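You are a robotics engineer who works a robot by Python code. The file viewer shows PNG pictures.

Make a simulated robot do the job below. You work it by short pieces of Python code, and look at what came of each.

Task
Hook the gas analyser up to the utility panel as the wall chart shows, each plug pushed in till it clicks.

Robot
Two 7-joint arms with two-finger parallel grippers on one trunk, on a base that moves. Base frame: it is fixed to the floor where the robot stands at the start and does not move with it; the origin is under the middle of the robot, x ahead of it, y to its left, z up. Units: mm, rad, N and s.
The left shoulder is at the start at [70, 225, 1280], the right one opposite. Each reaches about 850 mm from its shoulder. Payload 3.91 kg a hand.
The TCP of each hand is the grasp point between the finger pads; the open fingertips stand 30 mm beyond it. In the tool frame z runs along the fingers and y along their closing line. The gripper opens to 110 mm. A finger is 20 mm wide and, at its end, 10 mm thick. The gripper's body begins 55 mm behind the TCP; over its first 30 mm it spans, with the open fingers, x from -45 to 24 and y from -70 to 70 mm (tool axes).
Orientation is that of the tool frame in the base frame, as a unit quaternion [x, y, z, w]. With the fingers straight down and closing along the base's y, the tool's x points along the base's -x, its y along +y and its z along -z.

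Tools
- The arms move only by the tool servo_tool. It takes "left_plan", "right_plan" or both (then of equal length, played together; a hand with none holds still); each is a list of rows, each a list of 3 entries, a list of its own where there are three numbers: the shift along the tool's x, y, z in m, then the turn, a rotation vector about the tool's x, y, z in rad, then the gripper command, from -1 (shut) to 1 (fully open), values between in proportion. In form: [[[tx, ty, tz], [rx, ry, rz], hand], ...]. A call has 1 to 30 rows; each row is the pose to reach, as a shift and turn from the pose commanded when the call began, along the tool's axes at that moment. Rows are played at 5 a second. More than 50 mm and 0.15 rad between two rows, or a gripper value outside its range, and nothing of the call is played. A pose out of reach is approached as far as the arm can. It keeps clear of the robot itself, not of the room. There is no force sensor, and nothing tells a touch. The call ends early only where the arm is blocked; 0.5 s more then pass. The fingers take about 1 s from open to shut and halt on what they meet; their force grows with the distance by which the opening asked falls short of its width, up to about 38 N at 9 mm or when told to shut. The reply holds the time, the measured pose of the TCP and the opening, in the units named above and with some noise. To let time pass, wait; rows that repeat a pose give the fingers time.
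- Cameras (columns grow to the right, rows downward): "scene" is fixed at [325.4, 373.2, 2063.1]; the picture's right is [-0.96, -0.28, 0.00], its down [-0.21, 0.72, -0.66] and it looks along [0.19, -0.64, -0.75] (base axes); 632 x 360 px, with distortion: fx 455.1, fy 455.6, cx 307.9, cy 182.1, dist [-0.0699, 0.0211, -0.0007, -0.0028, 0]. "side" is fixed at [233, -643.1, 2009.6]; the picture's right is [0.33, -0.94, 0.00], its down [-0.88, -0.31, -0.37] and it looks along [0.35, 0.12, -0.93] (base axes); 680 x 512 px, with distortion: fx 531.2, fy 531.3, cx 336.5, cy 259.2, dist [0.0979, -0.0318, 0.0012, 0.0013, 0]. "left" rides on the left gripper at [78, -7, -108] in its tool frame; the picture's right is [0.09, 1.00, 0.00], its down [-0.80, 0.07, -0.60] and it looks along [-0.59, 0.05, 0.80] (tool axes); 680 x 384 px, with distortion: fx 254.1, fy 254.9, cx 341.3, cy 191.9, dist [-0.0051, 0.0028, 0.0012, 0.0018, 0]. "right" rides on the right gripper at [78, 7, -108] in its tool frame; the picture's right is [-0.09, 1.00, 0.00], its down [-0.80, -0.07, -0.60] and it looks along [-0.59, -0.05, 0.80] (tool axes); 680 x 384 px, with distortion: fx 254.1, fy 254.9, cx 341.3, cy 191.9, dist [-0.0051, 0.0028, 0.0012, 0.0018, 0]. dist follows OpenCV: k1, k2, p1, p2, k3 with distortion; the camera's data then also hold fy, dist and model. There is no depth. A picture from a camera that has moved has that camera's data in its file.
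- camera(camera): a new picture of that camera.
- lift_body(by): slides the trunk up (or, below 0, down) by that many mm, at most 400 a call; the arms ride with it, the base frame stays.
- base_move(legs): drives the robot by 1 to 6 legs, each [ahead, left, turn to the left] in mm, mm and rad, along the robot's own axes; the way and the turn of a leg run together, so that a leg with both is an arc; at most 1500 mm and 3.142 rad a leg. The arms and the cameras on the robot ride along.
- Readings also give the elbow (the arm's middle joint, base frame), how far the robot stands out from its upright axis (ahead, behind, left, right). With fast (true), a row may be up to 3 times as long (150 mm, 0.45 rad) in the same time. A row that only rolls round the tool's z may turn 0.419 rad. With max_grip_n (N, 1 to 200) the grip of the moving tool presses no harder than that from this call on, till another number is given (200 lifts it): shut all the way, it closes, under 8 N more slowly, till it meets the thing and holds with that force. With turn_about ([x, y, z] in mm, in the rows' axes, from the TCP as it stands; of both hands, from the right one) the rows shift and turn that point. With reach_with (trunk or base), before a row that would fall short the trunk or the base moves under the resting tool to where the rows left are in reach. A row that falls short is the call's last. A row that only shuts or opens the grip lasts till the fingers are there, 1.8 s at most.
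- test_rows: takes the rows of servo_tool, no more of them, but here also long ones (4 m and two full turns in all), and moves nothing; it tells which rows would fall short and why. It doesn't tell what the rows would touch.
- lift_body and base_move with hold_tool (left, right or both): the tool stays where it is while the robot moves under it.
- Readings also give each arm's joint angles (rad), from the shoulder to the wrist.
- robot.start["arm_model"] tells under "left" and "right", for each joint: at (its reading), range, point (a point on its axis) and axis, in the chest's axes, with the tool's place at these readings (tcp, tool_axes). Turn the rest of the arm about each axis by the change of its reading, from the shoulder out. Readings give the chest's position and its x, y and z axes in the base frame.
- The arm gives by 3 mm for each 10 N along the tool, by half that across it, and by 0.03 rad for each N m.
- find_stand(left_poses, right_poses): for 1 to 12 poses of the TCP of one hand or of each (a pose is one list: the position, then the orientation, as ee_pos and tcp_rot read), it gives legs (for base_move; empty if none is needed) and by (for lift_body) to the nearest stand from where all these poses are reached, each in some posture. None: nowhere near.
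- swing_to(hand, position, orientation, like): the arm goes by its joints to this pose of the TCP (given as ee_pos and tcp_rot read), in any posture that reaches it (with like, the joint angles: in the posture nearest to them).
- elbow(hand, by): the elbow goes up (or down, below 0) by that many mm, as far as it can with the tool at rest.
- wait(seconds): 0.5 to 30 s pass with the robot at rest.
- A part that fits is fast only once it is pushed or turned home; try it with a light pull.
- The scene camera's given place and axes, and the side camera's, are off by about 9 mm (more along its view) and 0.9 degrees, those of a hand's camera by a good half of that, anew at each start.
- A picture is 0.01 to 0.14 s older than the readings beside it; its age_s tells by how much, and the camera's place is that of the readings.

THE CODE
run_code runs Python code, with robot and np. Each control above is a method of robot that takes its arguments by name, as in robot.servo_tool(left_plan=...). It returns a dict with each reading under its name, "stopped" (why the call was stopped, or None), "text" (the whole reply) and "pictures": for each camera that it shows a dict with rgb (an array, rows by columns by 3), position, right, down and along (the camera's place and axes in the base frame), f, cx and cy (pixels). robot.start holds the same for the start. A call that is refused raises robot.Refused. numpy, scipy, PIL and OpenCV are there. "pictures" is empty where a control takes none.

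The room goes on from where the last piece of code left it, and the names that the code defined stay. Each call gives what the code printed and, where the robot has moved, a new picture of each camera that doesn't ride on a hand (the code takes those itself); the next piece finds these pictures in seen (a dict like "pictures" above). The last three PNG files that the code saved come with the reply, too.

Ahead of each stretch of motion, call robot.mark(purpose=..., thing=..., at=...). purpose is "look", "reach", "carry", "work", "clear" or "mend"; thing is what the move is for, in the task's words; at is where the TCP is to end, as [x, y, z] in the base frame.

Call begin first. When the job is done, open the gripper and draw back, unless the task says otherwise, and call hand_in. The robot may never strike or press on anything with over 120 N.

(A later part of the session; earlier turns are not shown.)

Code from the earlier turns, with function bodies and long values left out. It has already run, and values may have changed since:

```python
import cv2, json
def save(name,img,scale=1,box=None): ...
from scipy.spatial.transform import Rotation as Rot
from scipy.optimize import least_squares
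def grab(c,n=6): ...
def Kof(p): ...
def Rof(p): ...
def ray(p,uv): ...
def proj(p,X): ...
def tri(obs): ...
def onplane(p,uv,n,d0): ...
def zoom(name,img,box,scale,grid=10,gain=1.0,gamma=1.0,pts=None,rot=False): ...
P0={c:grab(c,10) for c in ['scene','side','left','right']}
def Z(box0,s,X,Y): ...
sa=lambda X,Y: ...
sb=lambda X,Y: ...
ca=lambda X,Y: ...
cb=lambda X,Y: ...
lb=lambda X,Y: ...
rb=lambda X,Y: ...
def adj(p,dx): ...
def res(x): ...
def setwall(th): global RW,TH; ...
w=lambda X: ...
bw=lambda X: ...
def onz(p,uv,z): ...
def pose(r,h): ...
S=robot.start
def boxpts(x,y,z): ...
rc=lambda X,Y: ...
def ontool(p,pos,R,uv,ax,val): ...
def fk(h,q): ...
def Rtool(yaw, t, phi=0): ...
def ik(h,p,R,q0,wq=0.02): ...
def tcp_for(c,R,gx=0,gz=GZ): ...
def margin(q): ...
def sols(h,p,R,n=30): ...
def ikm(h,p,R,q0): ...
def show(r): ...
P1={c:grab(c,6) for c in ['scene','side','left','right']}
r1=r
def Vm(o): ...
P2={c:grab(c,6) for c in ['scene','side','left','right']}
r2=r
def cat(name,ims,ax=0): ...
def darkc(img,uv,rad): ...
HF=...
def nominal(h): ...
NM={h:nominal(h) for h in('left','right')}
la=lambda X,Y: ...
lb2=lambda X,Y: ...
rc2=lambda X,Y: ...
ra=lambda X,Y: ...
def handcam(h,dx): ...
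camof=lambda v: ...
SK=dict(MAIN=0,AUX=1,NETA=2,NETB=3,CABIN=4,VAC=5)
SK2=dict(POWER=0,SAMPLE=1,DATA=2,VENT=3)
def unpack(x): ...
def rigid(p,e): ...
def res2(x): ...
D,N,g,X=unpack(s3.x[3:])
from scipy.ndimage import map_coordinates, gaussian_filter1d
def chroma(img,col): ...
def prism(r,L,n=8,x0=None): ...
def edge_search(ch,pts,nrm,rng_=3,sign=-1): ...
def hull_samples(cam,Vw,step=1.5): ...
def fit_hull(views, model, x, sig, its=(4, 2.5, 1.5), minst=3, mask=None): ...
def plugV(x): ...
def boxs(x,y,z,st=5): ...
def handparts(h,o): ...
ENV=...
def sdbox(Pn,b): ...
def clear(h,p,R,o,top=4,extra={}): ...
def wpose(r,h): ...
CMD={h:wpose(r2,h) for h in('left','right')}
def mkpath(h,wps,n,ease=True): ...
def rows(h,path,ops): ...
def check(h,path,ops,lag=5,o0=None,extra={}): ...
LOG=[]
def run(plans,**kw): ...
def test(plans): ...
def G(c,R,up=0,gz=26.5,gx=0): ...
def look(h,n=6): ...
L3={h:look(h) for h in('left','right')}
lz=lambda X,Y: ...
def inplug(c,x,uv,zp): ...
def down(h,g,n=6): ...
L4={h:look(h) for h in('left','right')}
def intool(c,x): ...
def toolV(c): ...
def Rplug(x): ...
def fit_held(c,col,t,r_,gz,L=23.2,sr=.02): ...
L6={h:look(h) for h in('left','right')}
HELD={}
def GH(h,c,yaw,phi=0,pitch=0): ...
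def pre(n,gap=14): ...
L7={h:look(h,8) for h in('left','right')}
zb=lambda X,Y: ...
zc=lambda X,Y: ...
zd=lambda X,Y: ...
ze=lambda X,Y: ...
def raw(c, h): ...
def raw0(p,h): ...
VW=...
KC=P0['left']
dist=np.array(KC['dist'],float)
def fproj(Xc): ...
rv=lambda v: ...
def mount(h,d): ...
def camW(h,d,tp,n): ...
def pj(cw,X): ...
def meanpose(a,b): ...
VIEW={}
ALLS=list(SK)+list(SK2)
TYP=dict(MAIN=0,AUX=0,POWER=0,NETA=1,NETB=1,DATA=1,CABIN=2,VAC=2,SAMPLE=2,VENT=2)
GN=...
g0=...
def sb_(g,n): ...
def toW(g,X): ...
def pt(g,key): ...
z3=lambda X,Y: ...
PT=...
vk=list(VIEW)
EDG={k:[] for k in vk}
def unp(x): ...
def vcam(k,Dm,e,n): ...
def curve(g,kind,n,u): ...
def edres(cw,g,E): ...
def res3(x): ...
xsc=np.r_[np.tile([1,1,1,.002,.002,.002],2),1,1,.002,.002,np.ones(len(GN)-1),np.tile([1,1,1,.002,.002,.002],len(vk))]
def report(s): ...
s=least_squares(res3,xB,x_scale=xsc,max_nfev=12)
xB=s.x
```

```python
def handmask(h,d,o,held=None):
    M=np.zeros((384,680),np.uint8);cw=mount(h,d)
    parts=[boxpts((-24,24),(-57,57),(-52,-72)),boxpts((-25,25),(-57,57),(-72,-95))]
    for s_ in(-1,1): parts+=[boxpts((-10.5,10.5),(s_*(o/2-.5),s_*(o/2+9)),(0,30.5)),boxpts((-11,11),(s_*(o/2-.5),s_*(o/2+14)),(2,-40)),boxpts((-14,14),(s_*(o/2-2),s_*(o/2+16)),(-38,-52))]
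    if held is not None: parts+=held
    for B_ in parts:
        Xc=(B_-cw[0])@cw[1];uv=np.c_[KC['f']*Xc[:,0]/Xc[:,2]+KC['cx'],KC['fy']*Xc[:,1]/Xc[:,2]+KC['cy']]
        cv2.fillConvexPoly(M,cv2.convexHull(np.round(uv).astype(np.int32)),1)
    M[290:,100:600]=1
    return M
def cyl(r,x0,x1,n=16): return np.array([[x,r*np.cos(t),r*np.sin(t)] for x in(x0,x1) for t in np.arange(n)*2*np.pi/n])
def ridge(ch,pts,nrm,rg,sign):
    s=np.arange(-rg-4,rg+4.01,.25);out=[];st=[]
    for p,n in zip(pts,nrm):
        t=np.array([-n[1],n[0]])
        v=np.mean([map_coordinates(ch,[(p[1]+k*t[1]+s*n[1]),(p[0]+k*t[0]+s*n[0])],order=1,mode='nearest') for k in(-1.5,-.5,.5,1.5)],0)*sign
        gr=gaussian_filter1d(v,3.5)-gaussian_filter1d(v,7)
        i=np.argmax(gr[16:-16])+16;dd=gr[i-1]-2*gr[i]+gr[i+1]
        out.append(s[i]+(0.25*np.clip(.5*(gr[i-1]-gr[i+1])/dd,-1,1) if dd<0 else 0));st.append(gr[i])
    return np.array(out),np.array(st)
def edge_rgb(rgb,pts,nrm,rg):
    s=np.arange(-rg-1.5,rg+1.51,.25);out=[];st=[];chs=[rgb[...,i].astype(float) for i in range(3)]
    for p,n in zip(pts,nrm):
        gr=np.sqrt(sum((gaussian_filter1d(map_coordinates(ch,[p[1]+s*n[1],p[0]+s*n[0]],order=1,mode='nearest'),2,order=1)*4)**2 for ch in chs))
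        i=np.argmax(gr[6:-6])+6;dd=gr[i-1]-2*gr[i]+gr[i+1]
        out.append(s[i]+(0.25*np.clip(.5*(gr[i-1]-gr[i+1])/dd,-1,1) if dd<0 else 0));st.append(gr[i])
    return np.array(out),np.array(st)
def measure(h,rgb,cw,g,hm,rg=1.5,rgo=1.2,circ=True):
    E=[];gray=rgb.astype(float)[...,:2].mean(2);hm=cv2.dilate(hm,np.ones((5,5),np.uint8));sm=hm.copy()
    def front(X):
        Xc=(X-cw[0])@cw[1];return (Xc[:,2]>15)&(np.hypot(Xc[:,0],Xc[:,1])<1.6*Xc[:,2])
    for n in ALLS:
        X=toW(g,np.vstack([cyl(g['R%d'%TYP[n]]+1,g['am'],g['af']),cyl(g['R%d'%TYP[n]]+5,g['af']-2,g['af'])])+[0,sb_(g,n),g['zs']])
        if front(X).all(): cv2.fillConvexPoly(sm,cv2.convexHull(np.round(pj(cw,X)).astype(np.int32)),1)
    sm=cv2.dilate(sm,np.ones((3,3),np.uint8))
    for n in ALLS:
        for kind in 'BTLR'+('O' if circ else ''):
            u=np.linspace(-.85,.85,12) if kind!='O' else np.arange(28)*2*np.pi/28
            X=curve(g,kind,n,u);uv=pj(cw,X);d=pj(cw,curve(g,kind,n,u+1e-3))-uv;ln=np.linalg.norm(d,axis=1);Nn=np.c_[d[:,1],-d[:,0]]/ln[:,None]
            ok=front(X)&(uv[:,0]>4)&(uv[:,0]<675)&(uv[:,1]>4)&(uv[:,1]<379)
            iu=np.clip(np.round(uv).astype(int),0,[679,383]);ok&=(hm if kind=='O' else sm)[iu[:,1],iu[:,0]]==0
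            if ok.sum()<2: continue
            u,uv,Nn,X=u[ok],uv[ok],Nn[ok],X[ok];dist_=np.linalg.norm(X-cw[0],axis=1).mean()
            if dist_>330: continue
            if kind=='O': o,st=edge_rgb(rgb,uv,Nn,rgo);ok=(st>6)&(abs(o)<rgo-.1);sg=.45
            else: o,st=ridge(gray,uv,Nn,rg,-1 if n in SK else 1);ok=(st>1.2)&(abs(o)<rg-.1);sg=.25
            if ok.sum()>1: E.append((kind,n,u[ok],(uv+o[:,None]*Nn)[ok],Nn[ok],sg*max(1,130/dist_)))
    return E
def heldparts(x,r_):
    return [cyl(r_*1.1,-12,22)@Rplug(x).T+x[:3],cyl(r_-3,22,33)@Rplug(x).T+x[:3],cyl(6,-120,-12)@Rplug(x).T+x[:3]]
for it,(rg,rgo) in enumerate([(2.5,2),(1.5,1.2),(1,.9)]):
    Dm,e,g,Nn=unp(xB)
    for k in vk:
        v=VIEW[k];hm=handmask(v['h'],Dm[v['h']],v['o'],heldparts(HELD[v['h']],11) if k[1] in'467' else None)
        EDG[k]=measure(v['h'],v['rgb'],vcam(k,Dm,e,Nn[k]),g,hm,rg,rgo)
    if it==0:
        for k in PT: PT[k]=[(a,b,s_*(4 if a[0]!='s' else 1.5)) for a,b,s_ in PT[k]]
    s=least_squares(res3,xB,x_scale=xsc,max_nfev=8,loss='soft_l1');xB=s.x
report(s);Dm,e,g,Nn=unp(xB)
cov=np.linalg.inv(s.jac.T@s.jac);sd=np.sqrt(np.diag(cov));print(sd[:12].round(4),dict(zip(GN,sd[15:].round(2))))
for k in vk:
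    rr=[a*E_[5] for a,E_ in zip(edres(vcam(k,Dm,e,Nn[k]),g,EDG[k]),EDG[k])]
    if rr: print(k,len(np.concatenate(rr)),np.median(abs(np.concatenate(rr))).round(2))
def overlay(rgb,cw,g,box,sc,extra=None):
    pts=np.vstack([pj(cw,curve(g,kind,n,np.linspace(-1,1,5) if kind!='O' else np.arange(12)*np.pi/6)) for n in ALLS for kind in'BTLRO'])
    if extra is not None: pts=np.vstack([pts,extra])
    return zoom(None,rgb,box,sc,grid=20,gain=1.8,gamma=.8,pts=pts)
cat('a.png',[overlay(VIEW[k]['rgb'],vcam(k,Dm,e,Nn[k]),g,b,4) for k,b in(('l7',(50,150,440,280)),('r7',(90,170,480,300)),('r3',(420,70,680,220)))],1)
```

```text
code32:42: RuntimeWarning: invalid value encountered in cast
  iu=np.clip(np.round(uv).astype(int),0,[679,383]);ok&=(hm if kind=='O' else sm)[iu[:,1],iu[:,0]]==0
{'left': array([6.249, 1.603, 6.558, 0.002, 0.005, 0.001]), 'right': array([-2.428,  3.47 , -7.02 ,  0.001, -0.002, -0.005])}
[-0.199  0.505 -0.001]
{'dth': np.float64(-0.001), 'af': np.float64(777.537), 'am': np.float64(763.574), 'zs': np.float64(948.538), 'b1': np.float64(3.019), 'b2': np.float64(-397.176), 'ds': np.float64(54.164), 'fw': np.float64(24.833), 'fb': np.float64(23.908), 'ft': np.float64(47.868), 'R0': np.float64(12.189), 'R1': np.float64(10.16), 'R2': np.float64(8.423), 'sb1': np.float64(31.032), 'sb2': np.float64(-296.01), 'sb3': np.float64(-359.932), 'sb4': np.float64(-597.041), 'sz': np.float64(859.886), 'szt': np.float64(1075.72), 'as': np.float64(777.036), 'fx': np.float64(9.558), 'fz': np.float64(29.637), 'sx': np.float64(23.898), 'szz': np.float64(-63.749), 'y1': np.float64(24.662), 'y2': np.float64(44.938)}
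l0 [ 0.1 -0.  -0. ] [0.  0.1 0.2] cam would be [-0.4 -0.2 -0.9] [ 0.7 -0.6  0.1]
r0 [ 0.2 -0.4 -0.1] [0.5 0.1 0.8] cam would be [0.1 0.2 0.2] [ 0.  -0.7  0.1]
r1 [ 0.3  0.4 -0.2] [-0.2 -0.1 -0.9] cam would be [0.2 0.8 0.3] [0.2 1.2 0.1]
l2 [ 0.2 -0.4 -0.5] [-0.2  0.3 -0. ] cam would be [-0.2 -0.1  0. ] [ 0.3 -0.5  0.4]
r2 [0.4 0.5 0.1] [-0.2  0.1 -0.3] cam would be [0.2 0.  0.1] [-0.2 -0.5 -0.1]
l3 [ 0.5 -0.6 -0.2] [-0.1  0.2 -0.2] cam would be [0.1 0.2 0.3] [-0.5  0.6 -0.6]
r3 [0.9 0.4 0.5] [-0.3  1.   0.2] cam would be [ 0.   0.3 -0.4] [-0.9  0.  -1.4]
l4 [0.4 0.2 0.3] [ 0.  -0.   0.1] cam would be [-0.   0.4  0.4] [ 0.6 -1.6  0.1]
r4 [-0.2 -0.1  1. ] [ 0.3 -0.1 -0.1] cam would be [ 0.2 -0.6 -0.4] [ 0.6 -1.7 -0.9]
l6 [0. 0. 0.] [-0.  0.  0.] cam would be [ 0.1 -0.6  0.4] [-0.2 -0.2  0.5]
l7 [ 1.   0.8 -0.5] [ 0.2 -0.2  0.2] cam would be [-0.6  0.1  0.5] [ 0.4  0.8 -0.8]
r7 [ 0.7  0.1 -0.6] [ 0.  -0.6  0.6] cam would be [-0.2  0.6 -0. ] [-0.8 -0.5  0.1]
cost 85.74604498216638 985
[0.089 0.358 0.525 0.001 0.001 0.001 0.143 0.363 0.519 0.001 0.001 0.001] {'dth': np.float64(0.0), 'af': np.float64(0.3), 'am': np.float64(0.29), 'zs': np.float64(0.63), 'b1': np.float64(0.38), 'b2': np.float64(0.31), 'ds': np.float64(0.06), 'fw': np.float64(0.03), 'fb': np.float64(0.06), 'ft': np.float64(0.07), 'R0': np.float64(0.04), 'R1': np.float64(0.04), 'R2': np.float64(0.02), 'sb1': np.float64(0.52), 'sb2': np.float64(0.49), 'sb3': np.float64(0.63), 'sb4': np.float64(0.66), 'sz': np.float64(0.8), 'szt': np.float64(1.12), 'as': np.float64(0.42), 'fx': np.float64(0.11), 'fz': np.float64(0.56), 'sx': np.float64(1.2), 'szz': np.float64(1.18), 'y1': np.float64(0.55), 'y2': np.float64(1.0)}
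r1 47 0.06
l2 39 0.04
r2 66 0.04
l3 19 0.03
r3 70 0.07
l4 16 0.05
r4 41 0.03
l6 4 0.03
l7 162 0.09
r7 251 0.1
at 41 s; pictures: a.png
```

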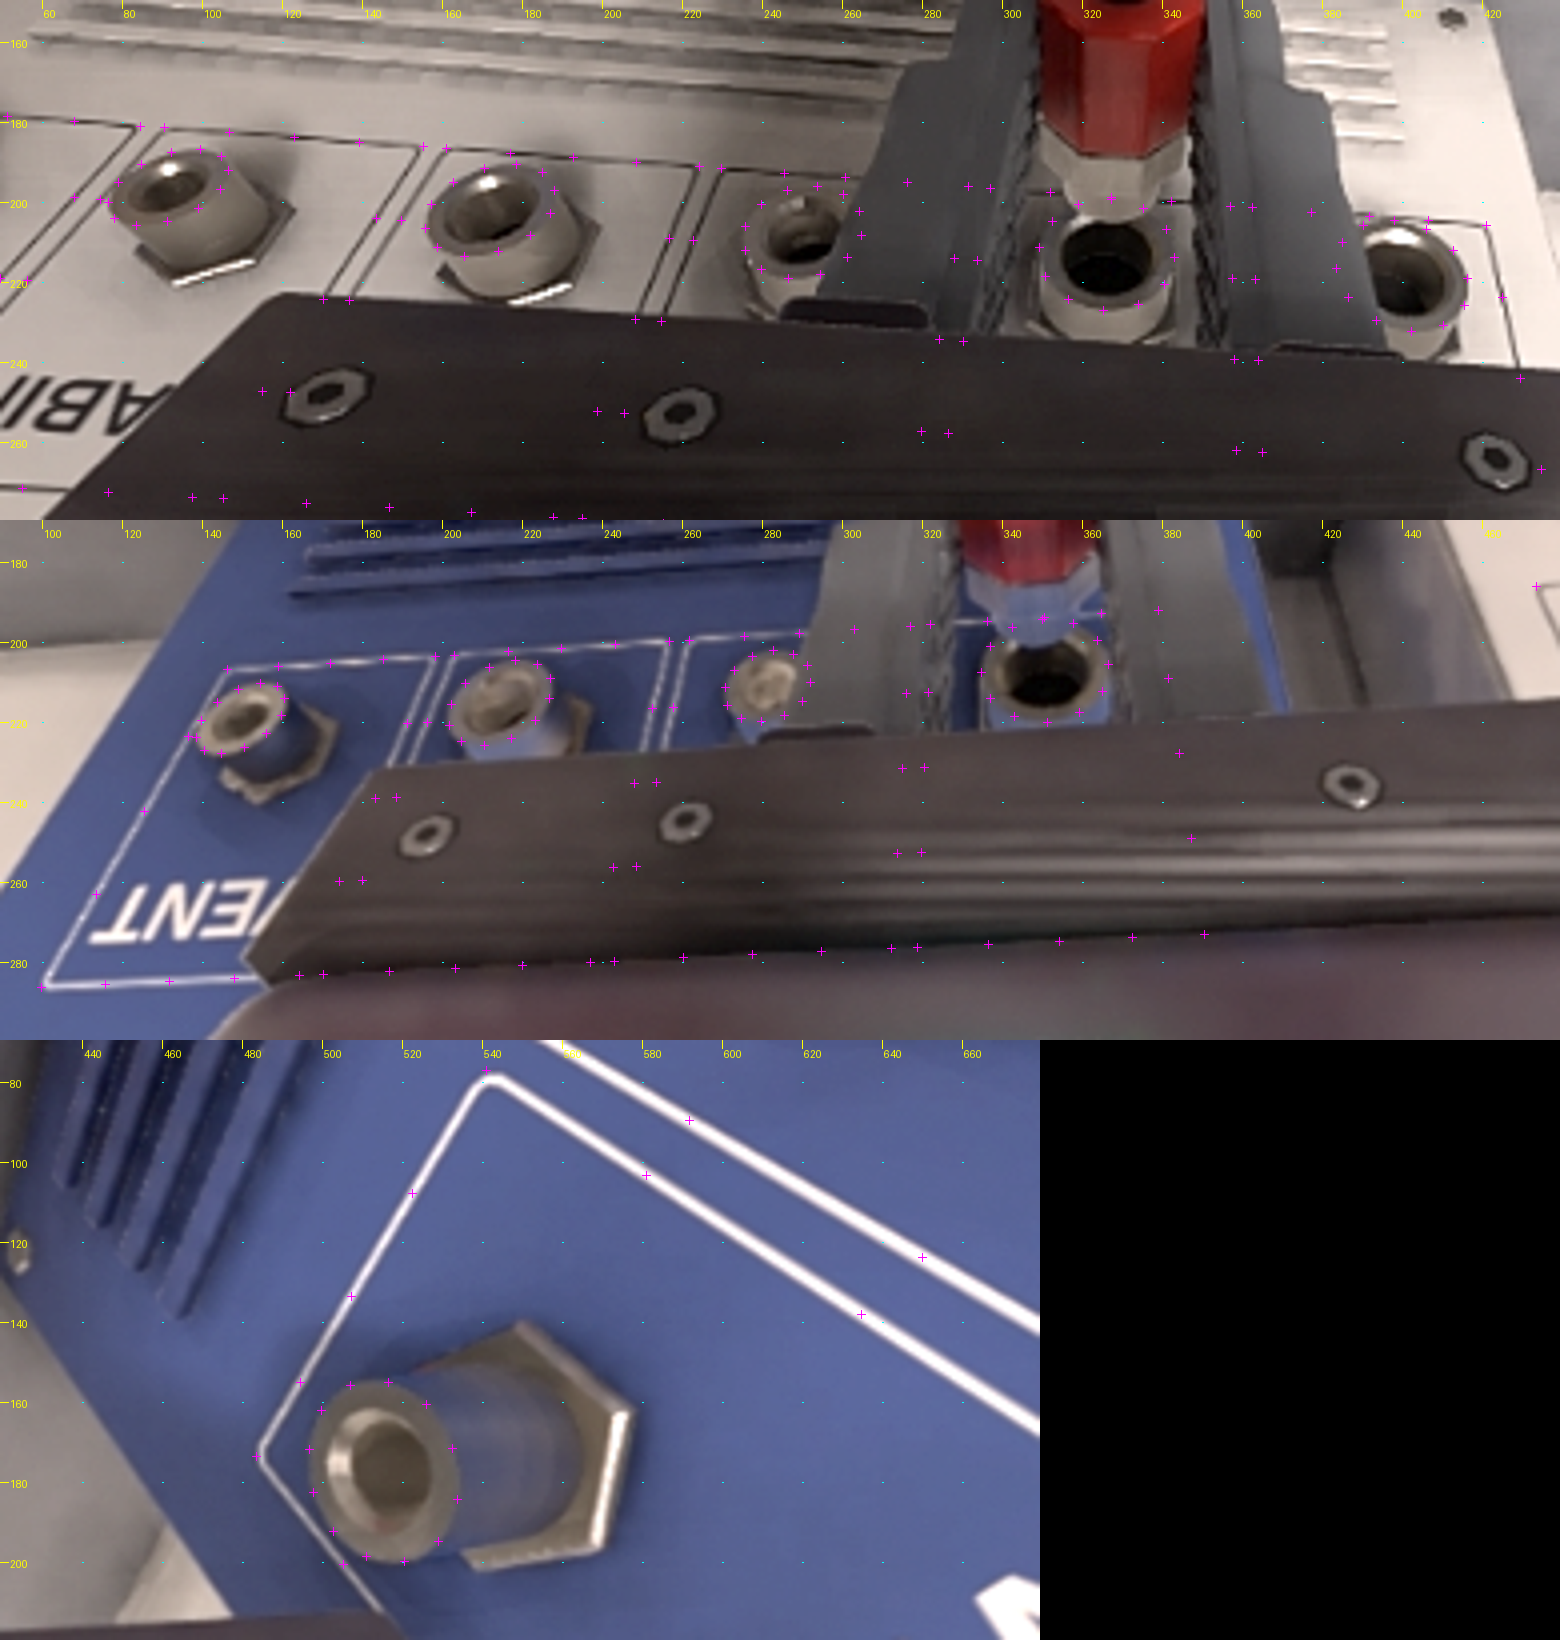

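```python
PN=['r','L','rn','xn','rp','xt','rb','re','xe']
def poly(r0,r1,x0,x1,n):
    a=np.arange(n)*2*np.pi/n;k=(r1-r0)/(x1-x0)
    A=np.vstack([np.c_[-k*np.ones(n),np.cos(a),np.sin(a)],[[1,0,0],[-1,0,0]]]);b=np.r_[(r0-k*x0)*np.ones(n),x1,-x0];return A,b
def hit(A,b,o,X,sh=.25):
    d=X-o;den=d@A.T;num=(b-sh-A@o)[None,:]
    with np.errstate(divide='ignore',invalid='ignore'): t=num/den
    tin=np.where(den<0,t,-np.inf).max(1);tout=np.where(den>0,t,np.inf).min(1);return (tin<tout)&(tin<1)&(tout>0)
def pcurve(d,key,u,oc=None):
    k,i=key;r,L,rn,xn,rp,xt,rb,re,xe=d;o=np.ones_like(u)
    def vx(rr,j): a=np.pi/8+j*np.pi/4;return rr/np.cos(np.pi/8)*np.array([np.cos(a),np.sin(a)])
    if k=='bl': return np.c_[-L/2+u*L,np.outer(o,vx(r,i))]
    if k=='nl': return np.c_[L/2+u*(xn-L/2),np.outer(o,vx(rn,i))]
    if k in('br','bf','nf'):
        rr=rn if k=='nf' else r;return np.c_[o*{'br':-L/2,'bf':L/2,'nf':xn}[k],np.outer(1-u,vx(rr,i))+np.outer(u,vx(rr,i+1))]
    if k=='pt': return np.c_[o*xt,rp*np.cos(u*2*np.pi),rp*np.sin(u*2*np.pi)]
    if k=='bb': return np.c_[-o*L/2,rb*np.cos(u*2*np.pi),rb*np.sin(u*2*np.pi)]
    if k=='ps': return np.c_[xn+u*(xt-xn),o*rp*np.cos(i),o*rp*np.sin(i)]
    if k=='bs': rr=rb+u*(re-rb);return np.c_[-L/2+u*(xe+L/2),rr*np.cos(i),rr*np.sin(i)]
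    if k=='be': return np.c_[o*xe,re*np.cos(u*2*np.pi),re*np.sin(u*2*np.pi)]
def pmeasure(rgb,cw,pose_,d,rg,hand=None):
    c,Rp=pose_;oc=(cw[0]-c)@Rp;r,L,rn,xn,rp,xt,rb,re,xe=d
    parts=[poly(r,r,-L/2,L/2,8),poly(rn,rn,L/2-1,xn,8),poly(rp,rp,xn-1,xt,24),poly(re,rb,xe,-L/2+.3,24),poly(2.6,2.6,xe-40,xe+.3,12)]
    a0=np.arctan2(oc[2],oc[1]);rho=np.hypot(oc[1],oc[2]);keys_=[((k,i),np.linspace(.12,.88,8 if k=='bl' else 4)) for k in('bl','nl','br','bf','nf') for i in range(8)]
    keys_+=[(('pt',0),np.arange(40)/40),(('bb',0),np.arange(20)/20)]+[(('ps',a0+s_*np.arccos(rp/rho)),np.linspace(.15,.85,6)) for s_ in(-1,1)]+[(('bs',a0+s_*np.arccos(4/rho)),np.linspace(.1,.9,6)) for s_ in(-1,1)]+[(('be',0),np.arange(16)/16)]
    E=[]
    for key,u in keys_:
        X=pcurve(d,key,u);ok=np.ones(len(u),bool)
        for A,b in parts: ok&=~hit(A,b,oc,X,.12)
        Xw=X@Rp.T+c
        if hand is not None:
            (p,R),o_=hand;Xt=(Xw-p)@R;ot=(cw[0]-p)@R
            for s_ in(-1,1):
                lo=np.array([-11,min(s_*(o_/2-1),s_*(o_/2+14)),-52]);hi=np.array([11,max(s_*(o_/2-1),s_*(o_/2+14)),31])
                ok&=~hit(np.vstack([np.eye(3),-np.eye(3)]),np.r_[hi,-lo],ot,Xt,0)
        uv=pj(cw,Xw);ok&=(uv[:,1]>3)&(uv[:,1]<380)&(uv[:,0]>3)&(uv[:,0]<676)
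        if ok.sum()<1: continue
        u=u[ok];uv=uv[ok];t=pj(cw,pcurve(d,key,u+1e-3)@Rp.T+c)-uv;Nn=np.c_[t[:,1],-t[:,0]]/np.linalg.norm(t,axis=1)[:,None]
        o,st=edge_rgb(rgb,uv,Nn,rg);ok=(st>5)&(abs(o)<rg-.1)
        if ok.any(): E.append((key,u[ok],(uv+o[:,None]*Nn)[ok],Nn[ok]))
    return E
def pres(cw,pose_,d,E):
    c,Rp=pose_;X=np.vstack([pcurve(d,k,u) for k,u,q,n in E])@Rp.T+c
    return ((pj(cw,X)-np.vstack([e[2] for e in E]))*np.vstack([e[3] for e in E])).sum(1)/.3
ppose=lambda x:(x[:3],Rot.from_euler('ZYX',x[3:6],degrees=True).as_matrix())
def pfit(groups,d0,sd_,its=(2.5,1.5,1.0,1.0)):
    """groups: [(x0(6), sig(6), [(rgb,cw,hand)])]"""
    x0=np.r_[d0,np.concatenate([g_[0] for g_ in groups])].astype(float);sg=np.r_[sd_,np.concatenate([g_[1] for g_ in groups])].astype(float);x=x0.copy()
    for rg in its:
        Es=[[pmeasure(rgb,cw,ppose(x[9+6*i:15+6*i]),x[:9],rg,hd) for rgb,cw,hd in g_[2]] for i,g_ in enumerate(groups)]
        def f(x): return np.concatenate([pres(v[1],ppose(x[9+6*i:15+6*i]),x[:9],E) for i,g_ in enumerate(groups) for v,E in zip(g_[2],Es[i]) if E]+[(x-x0)/sg])
        s=least_squares(f,x,loss='cauchy',x_scale=np.minimum(sg,1),max_nfev=12);x=s.x
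    pfit.sd=np.sqrt(np.diag(np.linalg.inv(s.jac.T@s.jac+1e-9*np.eye(len(x)))));pfit.med=np.median(abs(s.fun))*.3;pfit.Es=Es;pfit.n=len(s.fun)
    return x[:9],x[9:].reshape(-1,6)
def vtool(k):
    v=VIEW[k];p,R=v['tp'];n=Nn[k];return p+R@n[:3],R@rv(n[3:])
def vv(k): return (VIEW[k]['rgb'],vcam(k,Dm,e,Nn[k]),(vtool(k),VIEW[k]['o']))
sgp=np.array([3,3,3,4,2,5.])
gr=[(np.array([720.3,-605,860.6,-94.5,0,0]),sgp,[vv('r2'),vv('r3')]),(np.array([770,67.5,860.3,85.2,0,-4]),sgp,[vv('l2'),vv('l3')])]
dR,xs_=pfit(gr,[11,23.4,10.4,21.7,8,32.5,4.9,3.4,-26],np.ones(9));print(dict(zip(PN,dR.round(2))),xs_.round(2),pfit.sd.round(2),pfit.med,pfit.n,sep='\n')
def wire(cw,pose_,d):
    X=np.vstack([pcurve(d,(k,i),np.array([0.])) for k in('br','bf','nf') for i in range(8)]+[pcurve(d,('pt',0),np.arange(12)/12)]);return pj(cw,X@pose_[1].T+pose_[0])
def allq(E): return np.vstack([e_[2] for e_ in E])
cat('a.png',[zoom(None,VIEW['r3']['rgb'],(320,100,380,195),10,gain=1.8,gamma=.8,pts=allq(pfit.Es[0][1])),zoom(None,VIEW['l3']['rgb'],(300,100,360,195),10,gain=1.8,gamma=.8,pts=allq(pfit.Es[1][1]))])
```

```text
{'r': np.float64(11.18), 'L': np.float64(24.23), 'rn': np.float64(11.12), 'xn': np.float64(21.27), 'rp': np.float64(8.05), 'xt': np.float64(31.49), 'rb': np.float64(5.21), 're': np.float64(3.1), 'xe': np.float64(-26.55)}
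[[ 720.43 -604.88  859.85  -94.55   -0.3    -1.03]
 [ 770.62   67.51  859.3    85.69    0.04   -1.63]]
[0.04 0.09 0.05 0.12 0.07 0.14 0.08 0.09 0.09 0.08 0.24 0.31 0.13 0.32 0.35 0.11 0.11 0.41 0.15 0.34 0.49]
0.19891021648944104
566
at 41 s; pictures: a.png
```

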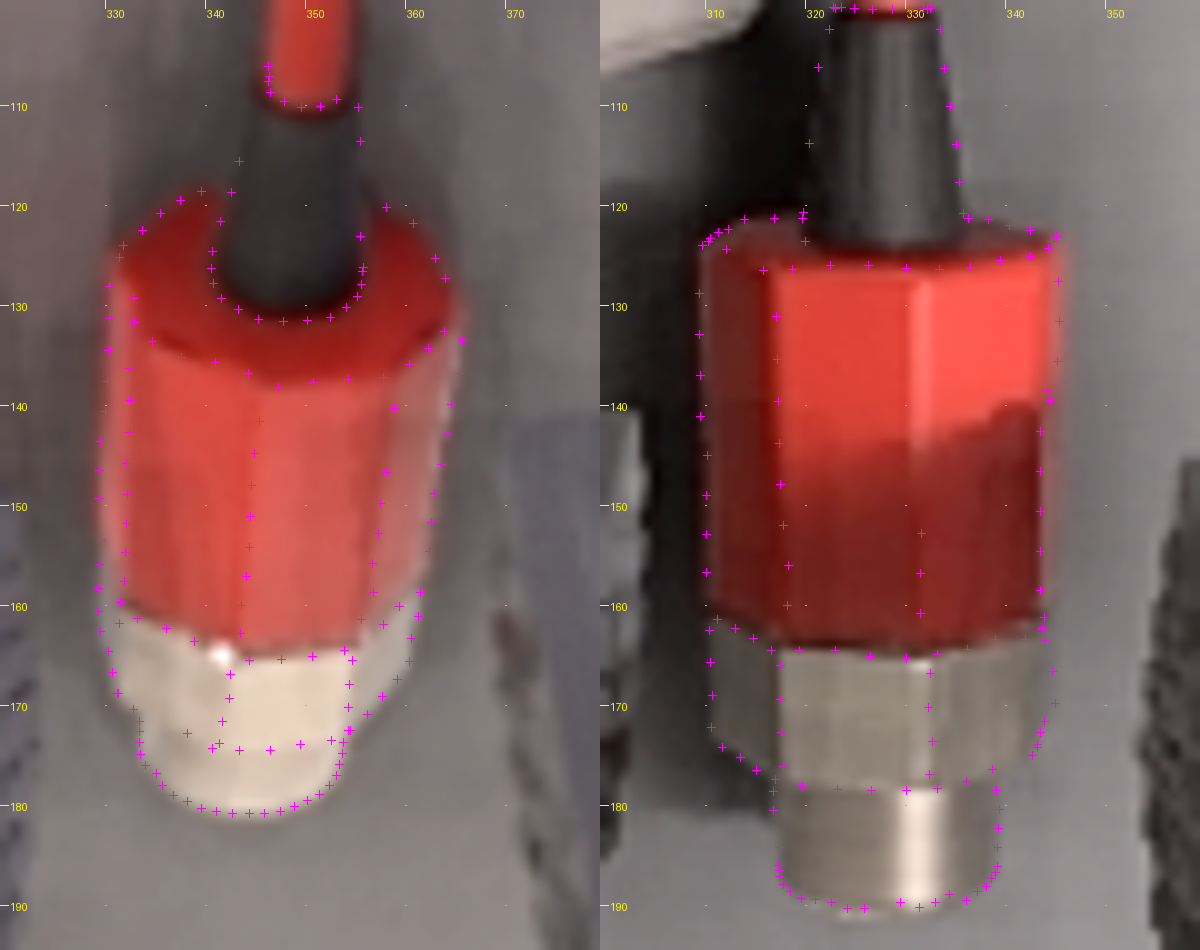

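```python
def heldworld(tp,x):
    p,R=tp;return np.r_[p+R@x[:3],Rot.from_matrix(R@Rplug(x)).as_euler('ZYX',degrees=True)]
def heldtool(tp,xw):
    p,R=tp;c,Rp=ppose(xw);Rt=R.T@Rp;ax=Rt[:,0];t=np.degrees(np.arctan2(ax[2],-ax[0]));e_=Rot.from_matrix(Rtool(0,t)@Rt).as_euler('ZYX',degrees=True)
    return np.r_[(c-p)@R,t,e_[0],e_[2]]
FIX=np.ones(9)*1e-3;ims=[]
for k in('r4','l6','r7','l7'):
    h=VIEW[k]['h'];tp=vtool(k)
    _,xw=pfit([(heldworld(tp,HELD[h]),np.array([3,3,3,2,3,4.]),[vv(k)])],dR,FIX);xw=xw[0]
    print(k,xw.round(2),'in tool',heldtool(tp,xw).round(2),pfit.sd[9:].round(2),round(pfit.med,2),pfit.n)
    VIEW[k]['plug']=xw
    if k[1]=='7':
        n='AUX' if h=='left' else 'POWER';c,Rp=ppose(xw);print('   tip - socket',(c+Rp[:,0]*32.5-toW(g,pt(g,('m',n)))[0]).round(2))
        ims.append(zoom(None,VIEW[k]['rgb'],(295,110,365,240) if h=='left' else (312,105,382,235),10,gain=1.8,gamma=.8,pts=allq(pfit.Es[0][0])))
cat('a.png',ims)
```

```text
r4 [ 718.65 -604.56  859.41  -86.34   -1.16    9.04] in tool [-0.35 -0.18 26.86 12.39  0.17 -2.  ] [0.12 0.5  0.49 0.13 0.32 0.47] 0.12 112
l6 [705.43  70.55 858.9   91.64   0.08   0.1 ] in tool [-0.57 -0.15 26.73 13.93  0.41  0.24] [0.06 0.38 0.39 0.17 0.32 0.51] 0.25 109
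r7 [ 718.01 -397.87  945.04   -0.12   -1.97   -2.58] in tool [-0.69 -0.16 27.22 12.09 -0.18 -2.51] [0.59 0.05 0.58 0.13 0.41 0.55] 0.15 113
   tip - socket [-12.92  -0.77  -2.38]
l7 [713.36 -51.72 948.47   0.81   0.8   -1.97] in tool [ 1.25 -0.14 23.75 14.18  0.69 -1.71] [0.42 0.04 0.42 0.1  0.31 0.47] 0.15 116
   tip - socket [-18.03  -0.13  -0.52]
at 41 s; pictures: a.png
```

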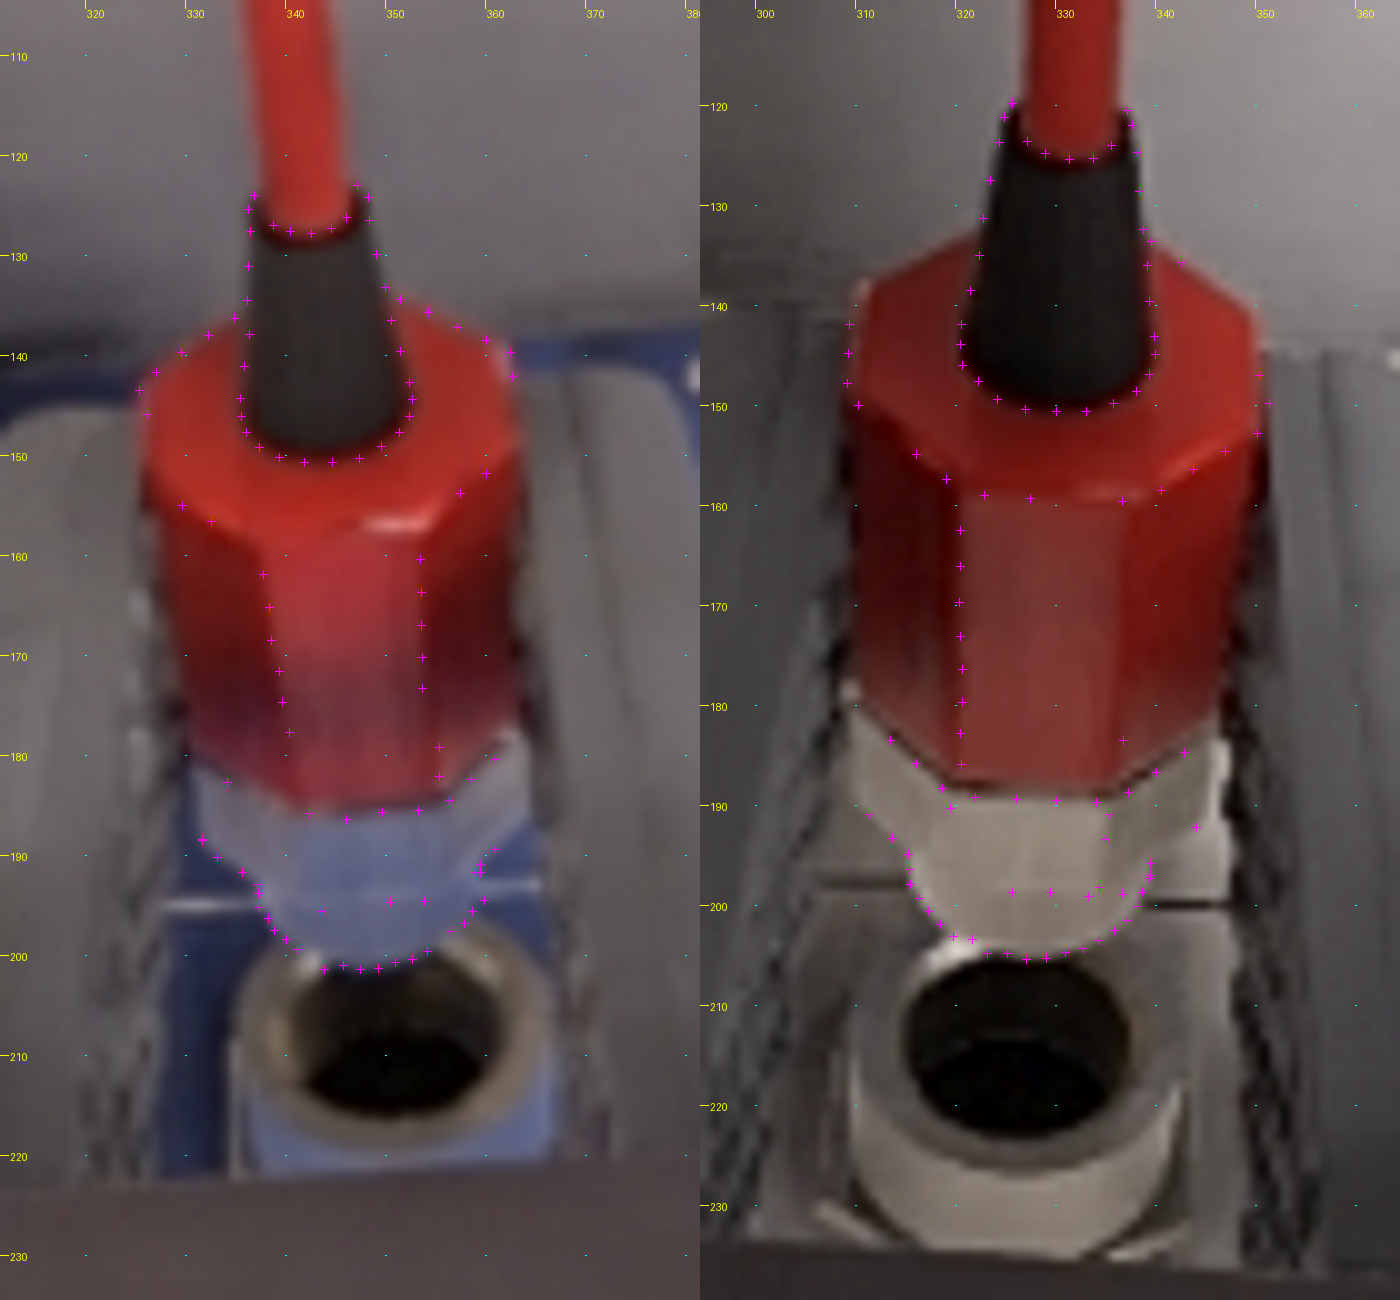

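```python
DM=Dm;GP=dict(g)
SOCK={n:toW(GP,pt(GP,('m',n)))[0] for n in ALLS};YAW0=np.degrees(GP['dth']);ZSH=848.6
ENV['shelf']=((591,853),(-766,134),(830,ZSH))
def view(h,r,n=6):
    p=grab(h,n);pr_,Rr_=raw0(p,h);tc=(w(pr_),RW.T@Rr_);te=wpose(r,h)
    return dict(h=h,rgb=p['rgb'],tc=tc,te=te,tp=meanpose(tc,te),o=r[h+'_grip_width'])
def locate(v,held=None,r_=11,its=((2.5,1.6),(1.2,1.),(.9,.9))):
    h=v['h'];hm=handmask(h,DM[h],v['o'],heldparts(held,r_) if held is not None else None);n=np.zeros(6)
    for rg,rgo in its:
        with np.errstate(all='ignore'): E=measure(h,v['rgb'],camW(h,DM[h],v['tp'],n),GP,hm,rg,rgo)
        if not E: break
        s=least_squares(lambda n:np.concatenate(edres(camW(h,DM[h],v['tp'],n),GP,E)+[n/[.6,.6,.6,.0012,.0012,.0012]]),n,loss='soft_l1',x_scale=[1,1,1,.002,.002,.002]);n=s.x
    p,R=v['tp'];v['tool']=(p+R@n[:3],R@rv(n[3:]));v['cw']=camW(h,DM[h],v['tp'],n);v['n']=n;v['ne']=sum(len(e_[2]) for e_ in E)
    return v
def heldfit(v,x0,d,sg=(2,.3,.3,1,1,3),its=(2.,1.2,1.)):
    x=np.array(x0,float);p,R=v['tool'];P_=lambda x:(p+R@x[:3],R@Rplug(x))
    for rg in its:
        E=pmeasure(v['rgb'],v['cw'],P_(x),d,rg,(v['tool'],v['o']))
        s=least_squares(lambda x:np.r_[pres(v['cw'],P_(x),d,E)/2.5,(x-x0)/sg],x,loss='soft_l1',f_scale=.6);x=s.x
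    v['E']=E;v['held']=x;v['plug']=P_(x);v['med']=np.median(abs(s.fun[:-6]))*.75
    return x
def offs(v,n,xt=32.5):
    c,Rp=v['plug'];o=(c+Rp[:,0]*xt-SOCK[n])@rv([0,0,GP['dth']]);e_=Rot.from_matrix(Rp).as_euler('ZYX',degrees=True)
    print(f"  {v['h']} {n}: tip-mouth",o.round(2),'yaw/pitch/roll',(e_-[YAW0,0,0]).round(2),'held',v['held'].round(2),'n',v['n'][:3].round(1),v['ne'],'med',round(v['med'],2),'tool-cmd',(v['tool'][0]-CMD[v['h']][0]).round(1));return o
HP={'left':np.array([0,-.14,25.8,14.0,.4,0]),'right':np.array([-.3,-.17,26.7,12.6,0,-2])}
V7={}
for h,k,n in(('left','l7','AUX'),('right','r7','POWER')):
    v=locate(dict(VIEW[k]),HP[h]);heldfit(v,HP[h],dR,sg=(2,.3,.1,.6,.6,3));offs(v,n);V7[h]=v
def target(v,n,gap,xt=32.5,dz=0,db=0):
    """tool pose that puts the held pin on the socket's axis, gap mm before the mouth"""
    x=v['held'];R=Rtool(YAW0-x[4],x[3]);ax=rv([0,0,GP['dth']])[:,0]
    return SOCK[n]+[0,db,dz]-ax*(gap+xt)-R@x[:3],R
plans={}
for h,n in(('left','AUX'),('right','POWER')):
    CMD[h]=V7[h]['tool'];pp=mkpath(h,[target(V7[h],n,3)],5);plans[h]=(pp,0);print((pp[-1][0]-CMD[h][0]).round(1))
robot.mark(purpose='carry',thing='red lead plugs to AUX and POWER',at=bw(plans['left'][0][-1][0]).tolist())
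r=run(plans)
V8={}
for h,n in(('left','AUX'),('right','POWER')):
    v=locate(view(h,r),HP[h]);heldfit(v,HP[h],dR,sg=(2,.3,.1,.6,.6,3));offs(v,n);V8[h]=v
def pic(vs,name='a.png',marks=False):
    cat(name,[zoom(None,v['rgb'],(290,110,370,240) if v['h']=='left' else (307,105,387,235),9,gain=2,gamma=.8,pts=allq(v['E']) if marks else None) for v in vs])
pic(V8.values())
```

```text
left AUX: tip-mouth [-16.24  -0.21  -1.69] yaw/pitch/roll [ 0.85 -0.11 -1.57] held [-0.11 -0.18 25.79 13.28  0.65 -1.3 ] n [ 1.   0.8 -0.5] 160 med 0.32 tool-cmd [-2.2  0.4  0.1]
  right POWER: tip-mouth [-13.28  -0.75  -2.21] yaw/pitch/roll [-0.02 -1.49 -2.52] held [-0.45 -0.13 26.7  12.57 -0.16 -2.45] n [ 0.7  0.1 -0.6] 245 med 0.22 tool-cmd [ 0.9 -0.8 -1.9]
[13.3  0.6  1.8]
[10.9  0.7  3.2]
stopped: None clock 42.5
  left [722.7 -51.1 973.8] err [ 0.3 -0.2  0.2] [10. -3. -3.] grip 21.1 q [0.005, 0.019, -0.01, 1.765, -0.188, -1.532, 0.204]
  right [ 723.6 -396.6  974.1] err [ 1.9  0.4 -0.4] [-1. -4. -1.] grip 21.2 q [0.096, 0.037, -0.19, 1.682, -0.45, -1.545, 0.627]
  left AUX: tip-mouth [-3.12 -0.02  0.41] yaw/pitch/roll [-0.19  0.03 -0.94] held [-0.1  -0.15 25.79 13.45  0.63 -1.41] n [ 0.7  0.2 -0.6] 189 med 0.28 tool-cmd [-0.2 -0.1  0.4]
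  right POWER: tip-mouth [-2.41 -0.73  0.5 ] yaw/pitch/roll [-0.02 -0.31 -2.8 ] held [-0.34 -0.14 26.7  12.56 -0.06 -2.63] n [ 0.7 -1.1 -0.9] 262 med 0.15 tool-cmd [ 0.6 -0.6  0.3]
at 42 s; pictures: scene, side, a.png
```

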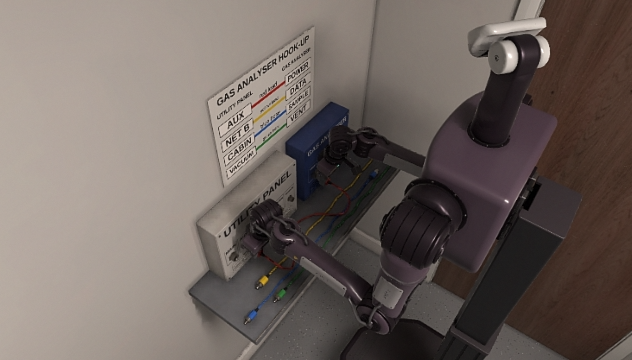

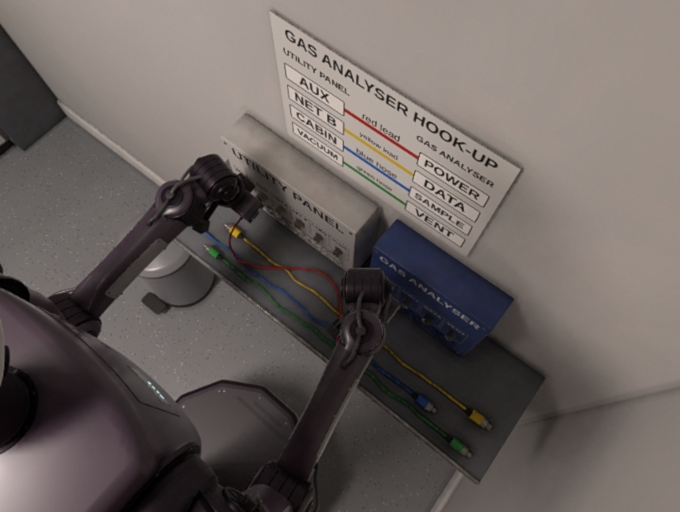

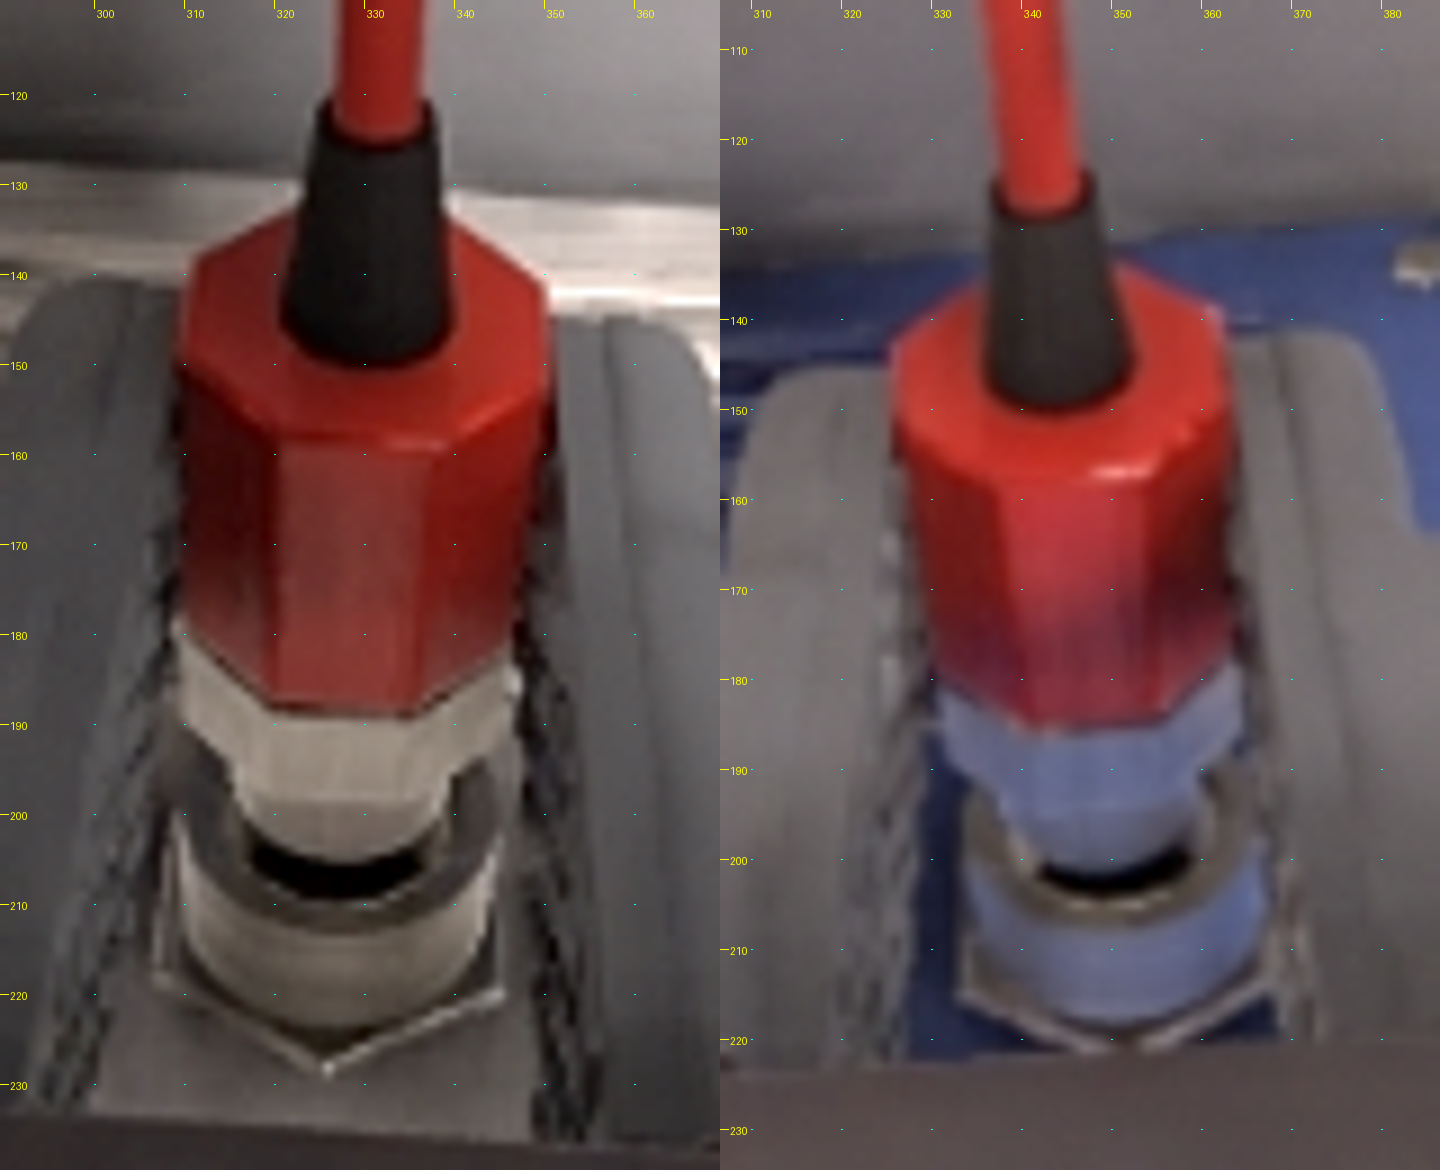

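```python
def pushplan(v,n,depth,xt=32.5,n1=2,n2=7,gap=1.0):
    h=v['h'];CMD[h]=v['tool'];a=target(v,n,gap,xt);b=target(v,n,-depth,xt)
    p1=mkpath(h,[a],n1,ease=False);return p1+[(a[0]+(b[0]-a[0])*s_,a[1]) for s_ in np.arange(1,n2+1)/n2]
plans={h:(pushplan(V8[h],n,14.2),0) for h,n in(('left','AUX'),('right','POWER'))}
robot.mark(purpose='work',thing='red lead plugs into AUX and POWER',at=bw(plans['left'][0][-1][0]).tolist())
r=run(plans)
V9={}
for h,n in(('left','AUX'),('right','POWER')):
    v=locate(view(h,r),HP[h]);heldfit(v,HP[h],dR,sg=(2,.3,.1,.6,.6,3));offs(v,n);V9[h]=v
pic(V9.values())
```

```text
stopped: None clock 44.5
  left [733.2 -51.3 974.4] err [-6.3 -0.4  0.8] [-1. 17.  0.] grip 21.2 q [0.068, 0.005, 0.005, 1.691, -0.19, -1.543, 0.192]
  right [ 732.2 -395.5  974.5] err [-6.8  1.5 -0. ] [-0. 14. -1.] grip 21.2 q [0.154, 0.012, -0.176, 1.607, -0.449, -1.555, 0.609]
  left AUX: tip-mouth [ 7.03 -0.1  -0.14] yaw/pitch/roll [-0.34  1.13 -1.3 ] held [-0.01 -0.17 25.8  13.63  0.29 -1.23] n [0.5 0.5 0.2] 171 med 0.29 tool-cmd [-6.7  0.1  0.6]
  right POWER: tip-mouth [6.92 0.25 0.26] yaw/pitch/roll [ 0.03  0.74 -2.11] held [-0.39 -0.1  26.69 12.49  0.08 -2.1 ] n [ 1.  -1.1 -0.7] 248 med 0.2 tool-cmd [-7.   0.2  0.8]
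at 44 s; pictures: scene, side, a.png
```

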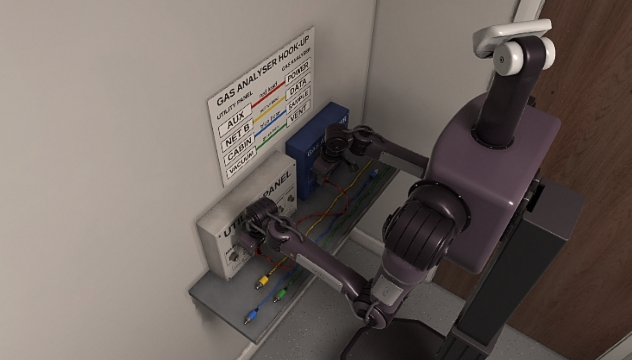

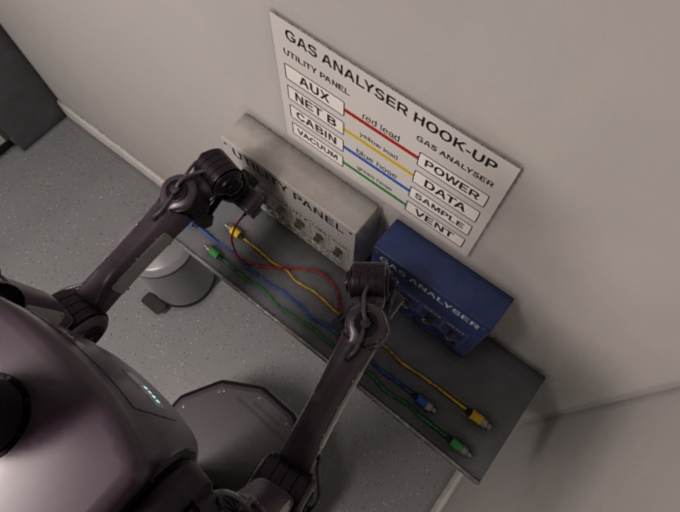

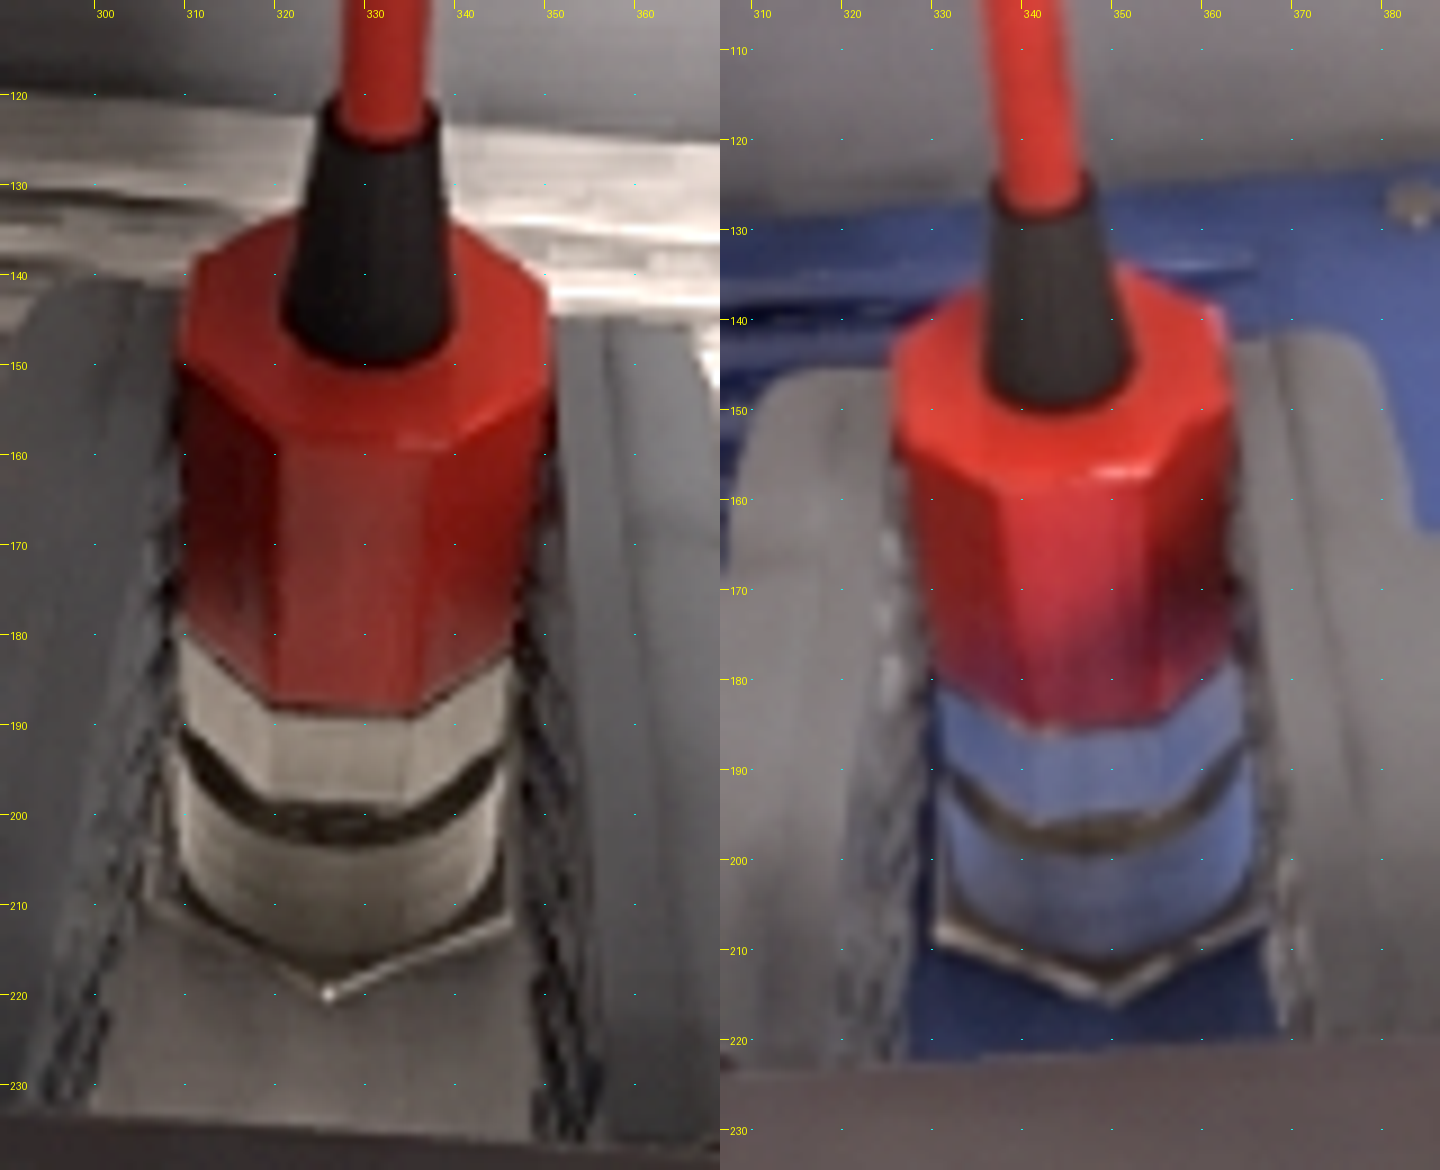

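```python
for rr,_ in LOG[-3:]:
    print(w(rr['chest position']).round(1),rr['robot x, y, heading'],np.array(rr['chest axes'])[2])
    for h in('left','right'):
        p,R,_=fk(h,np.array(rr[h+'_joint angles']));print('   ',h,p.round(1))
# bore depth from the black bottom disc in the AUX picture
cw=V7['left']['cw']
for dep in(0,1.5,8,10,12,14):
    print(dep,pj(cw,SOCK['AUX']+[dep,0,-8.3]).round(1),pj(cw,SOCK['AUX']+[dep,0,8.3]).round(1))
```

```text
[ 229.3 -255.  1408.4] [127.0, -315.2, -0.348] [ 0.003 -0.001  1.   ]
    left [ 475.8  214.5 -435.7]
    right [ 484.1 -131.2 -435.7]
[ 229.4 -255.  1408.4] [127.0, -315.2, -0.348] [ 0.003 -0.001  1.   ]
    left [ 489.2  215.6 -432.5]
    right [ 495.5 -131.2 -432. ]
[ 222.5 -256.2 1408.4] [126.7, -315.0, -0.348] [-0.002  0.001  1.   ]
    left [ 504.8  216.1 -435.2]
    right [ 510.5 -128.7 -433.6]
0 [[327.  203.5]] [[325.7 222.3]]
1.5 [[326.9 204.7]] [[325.6 223.5]]
8 [[326.5 209.9]] [[325.2 228.4]]
10 [[326.4 211.4]] [[325.1 229.9]]
12 [[326.3 212.9]] [[325.  231.3]]
14 [[326.2 214.4]] [[324.8 232.8]]
at 44 s; pictures: none, as the robot has not moved
```

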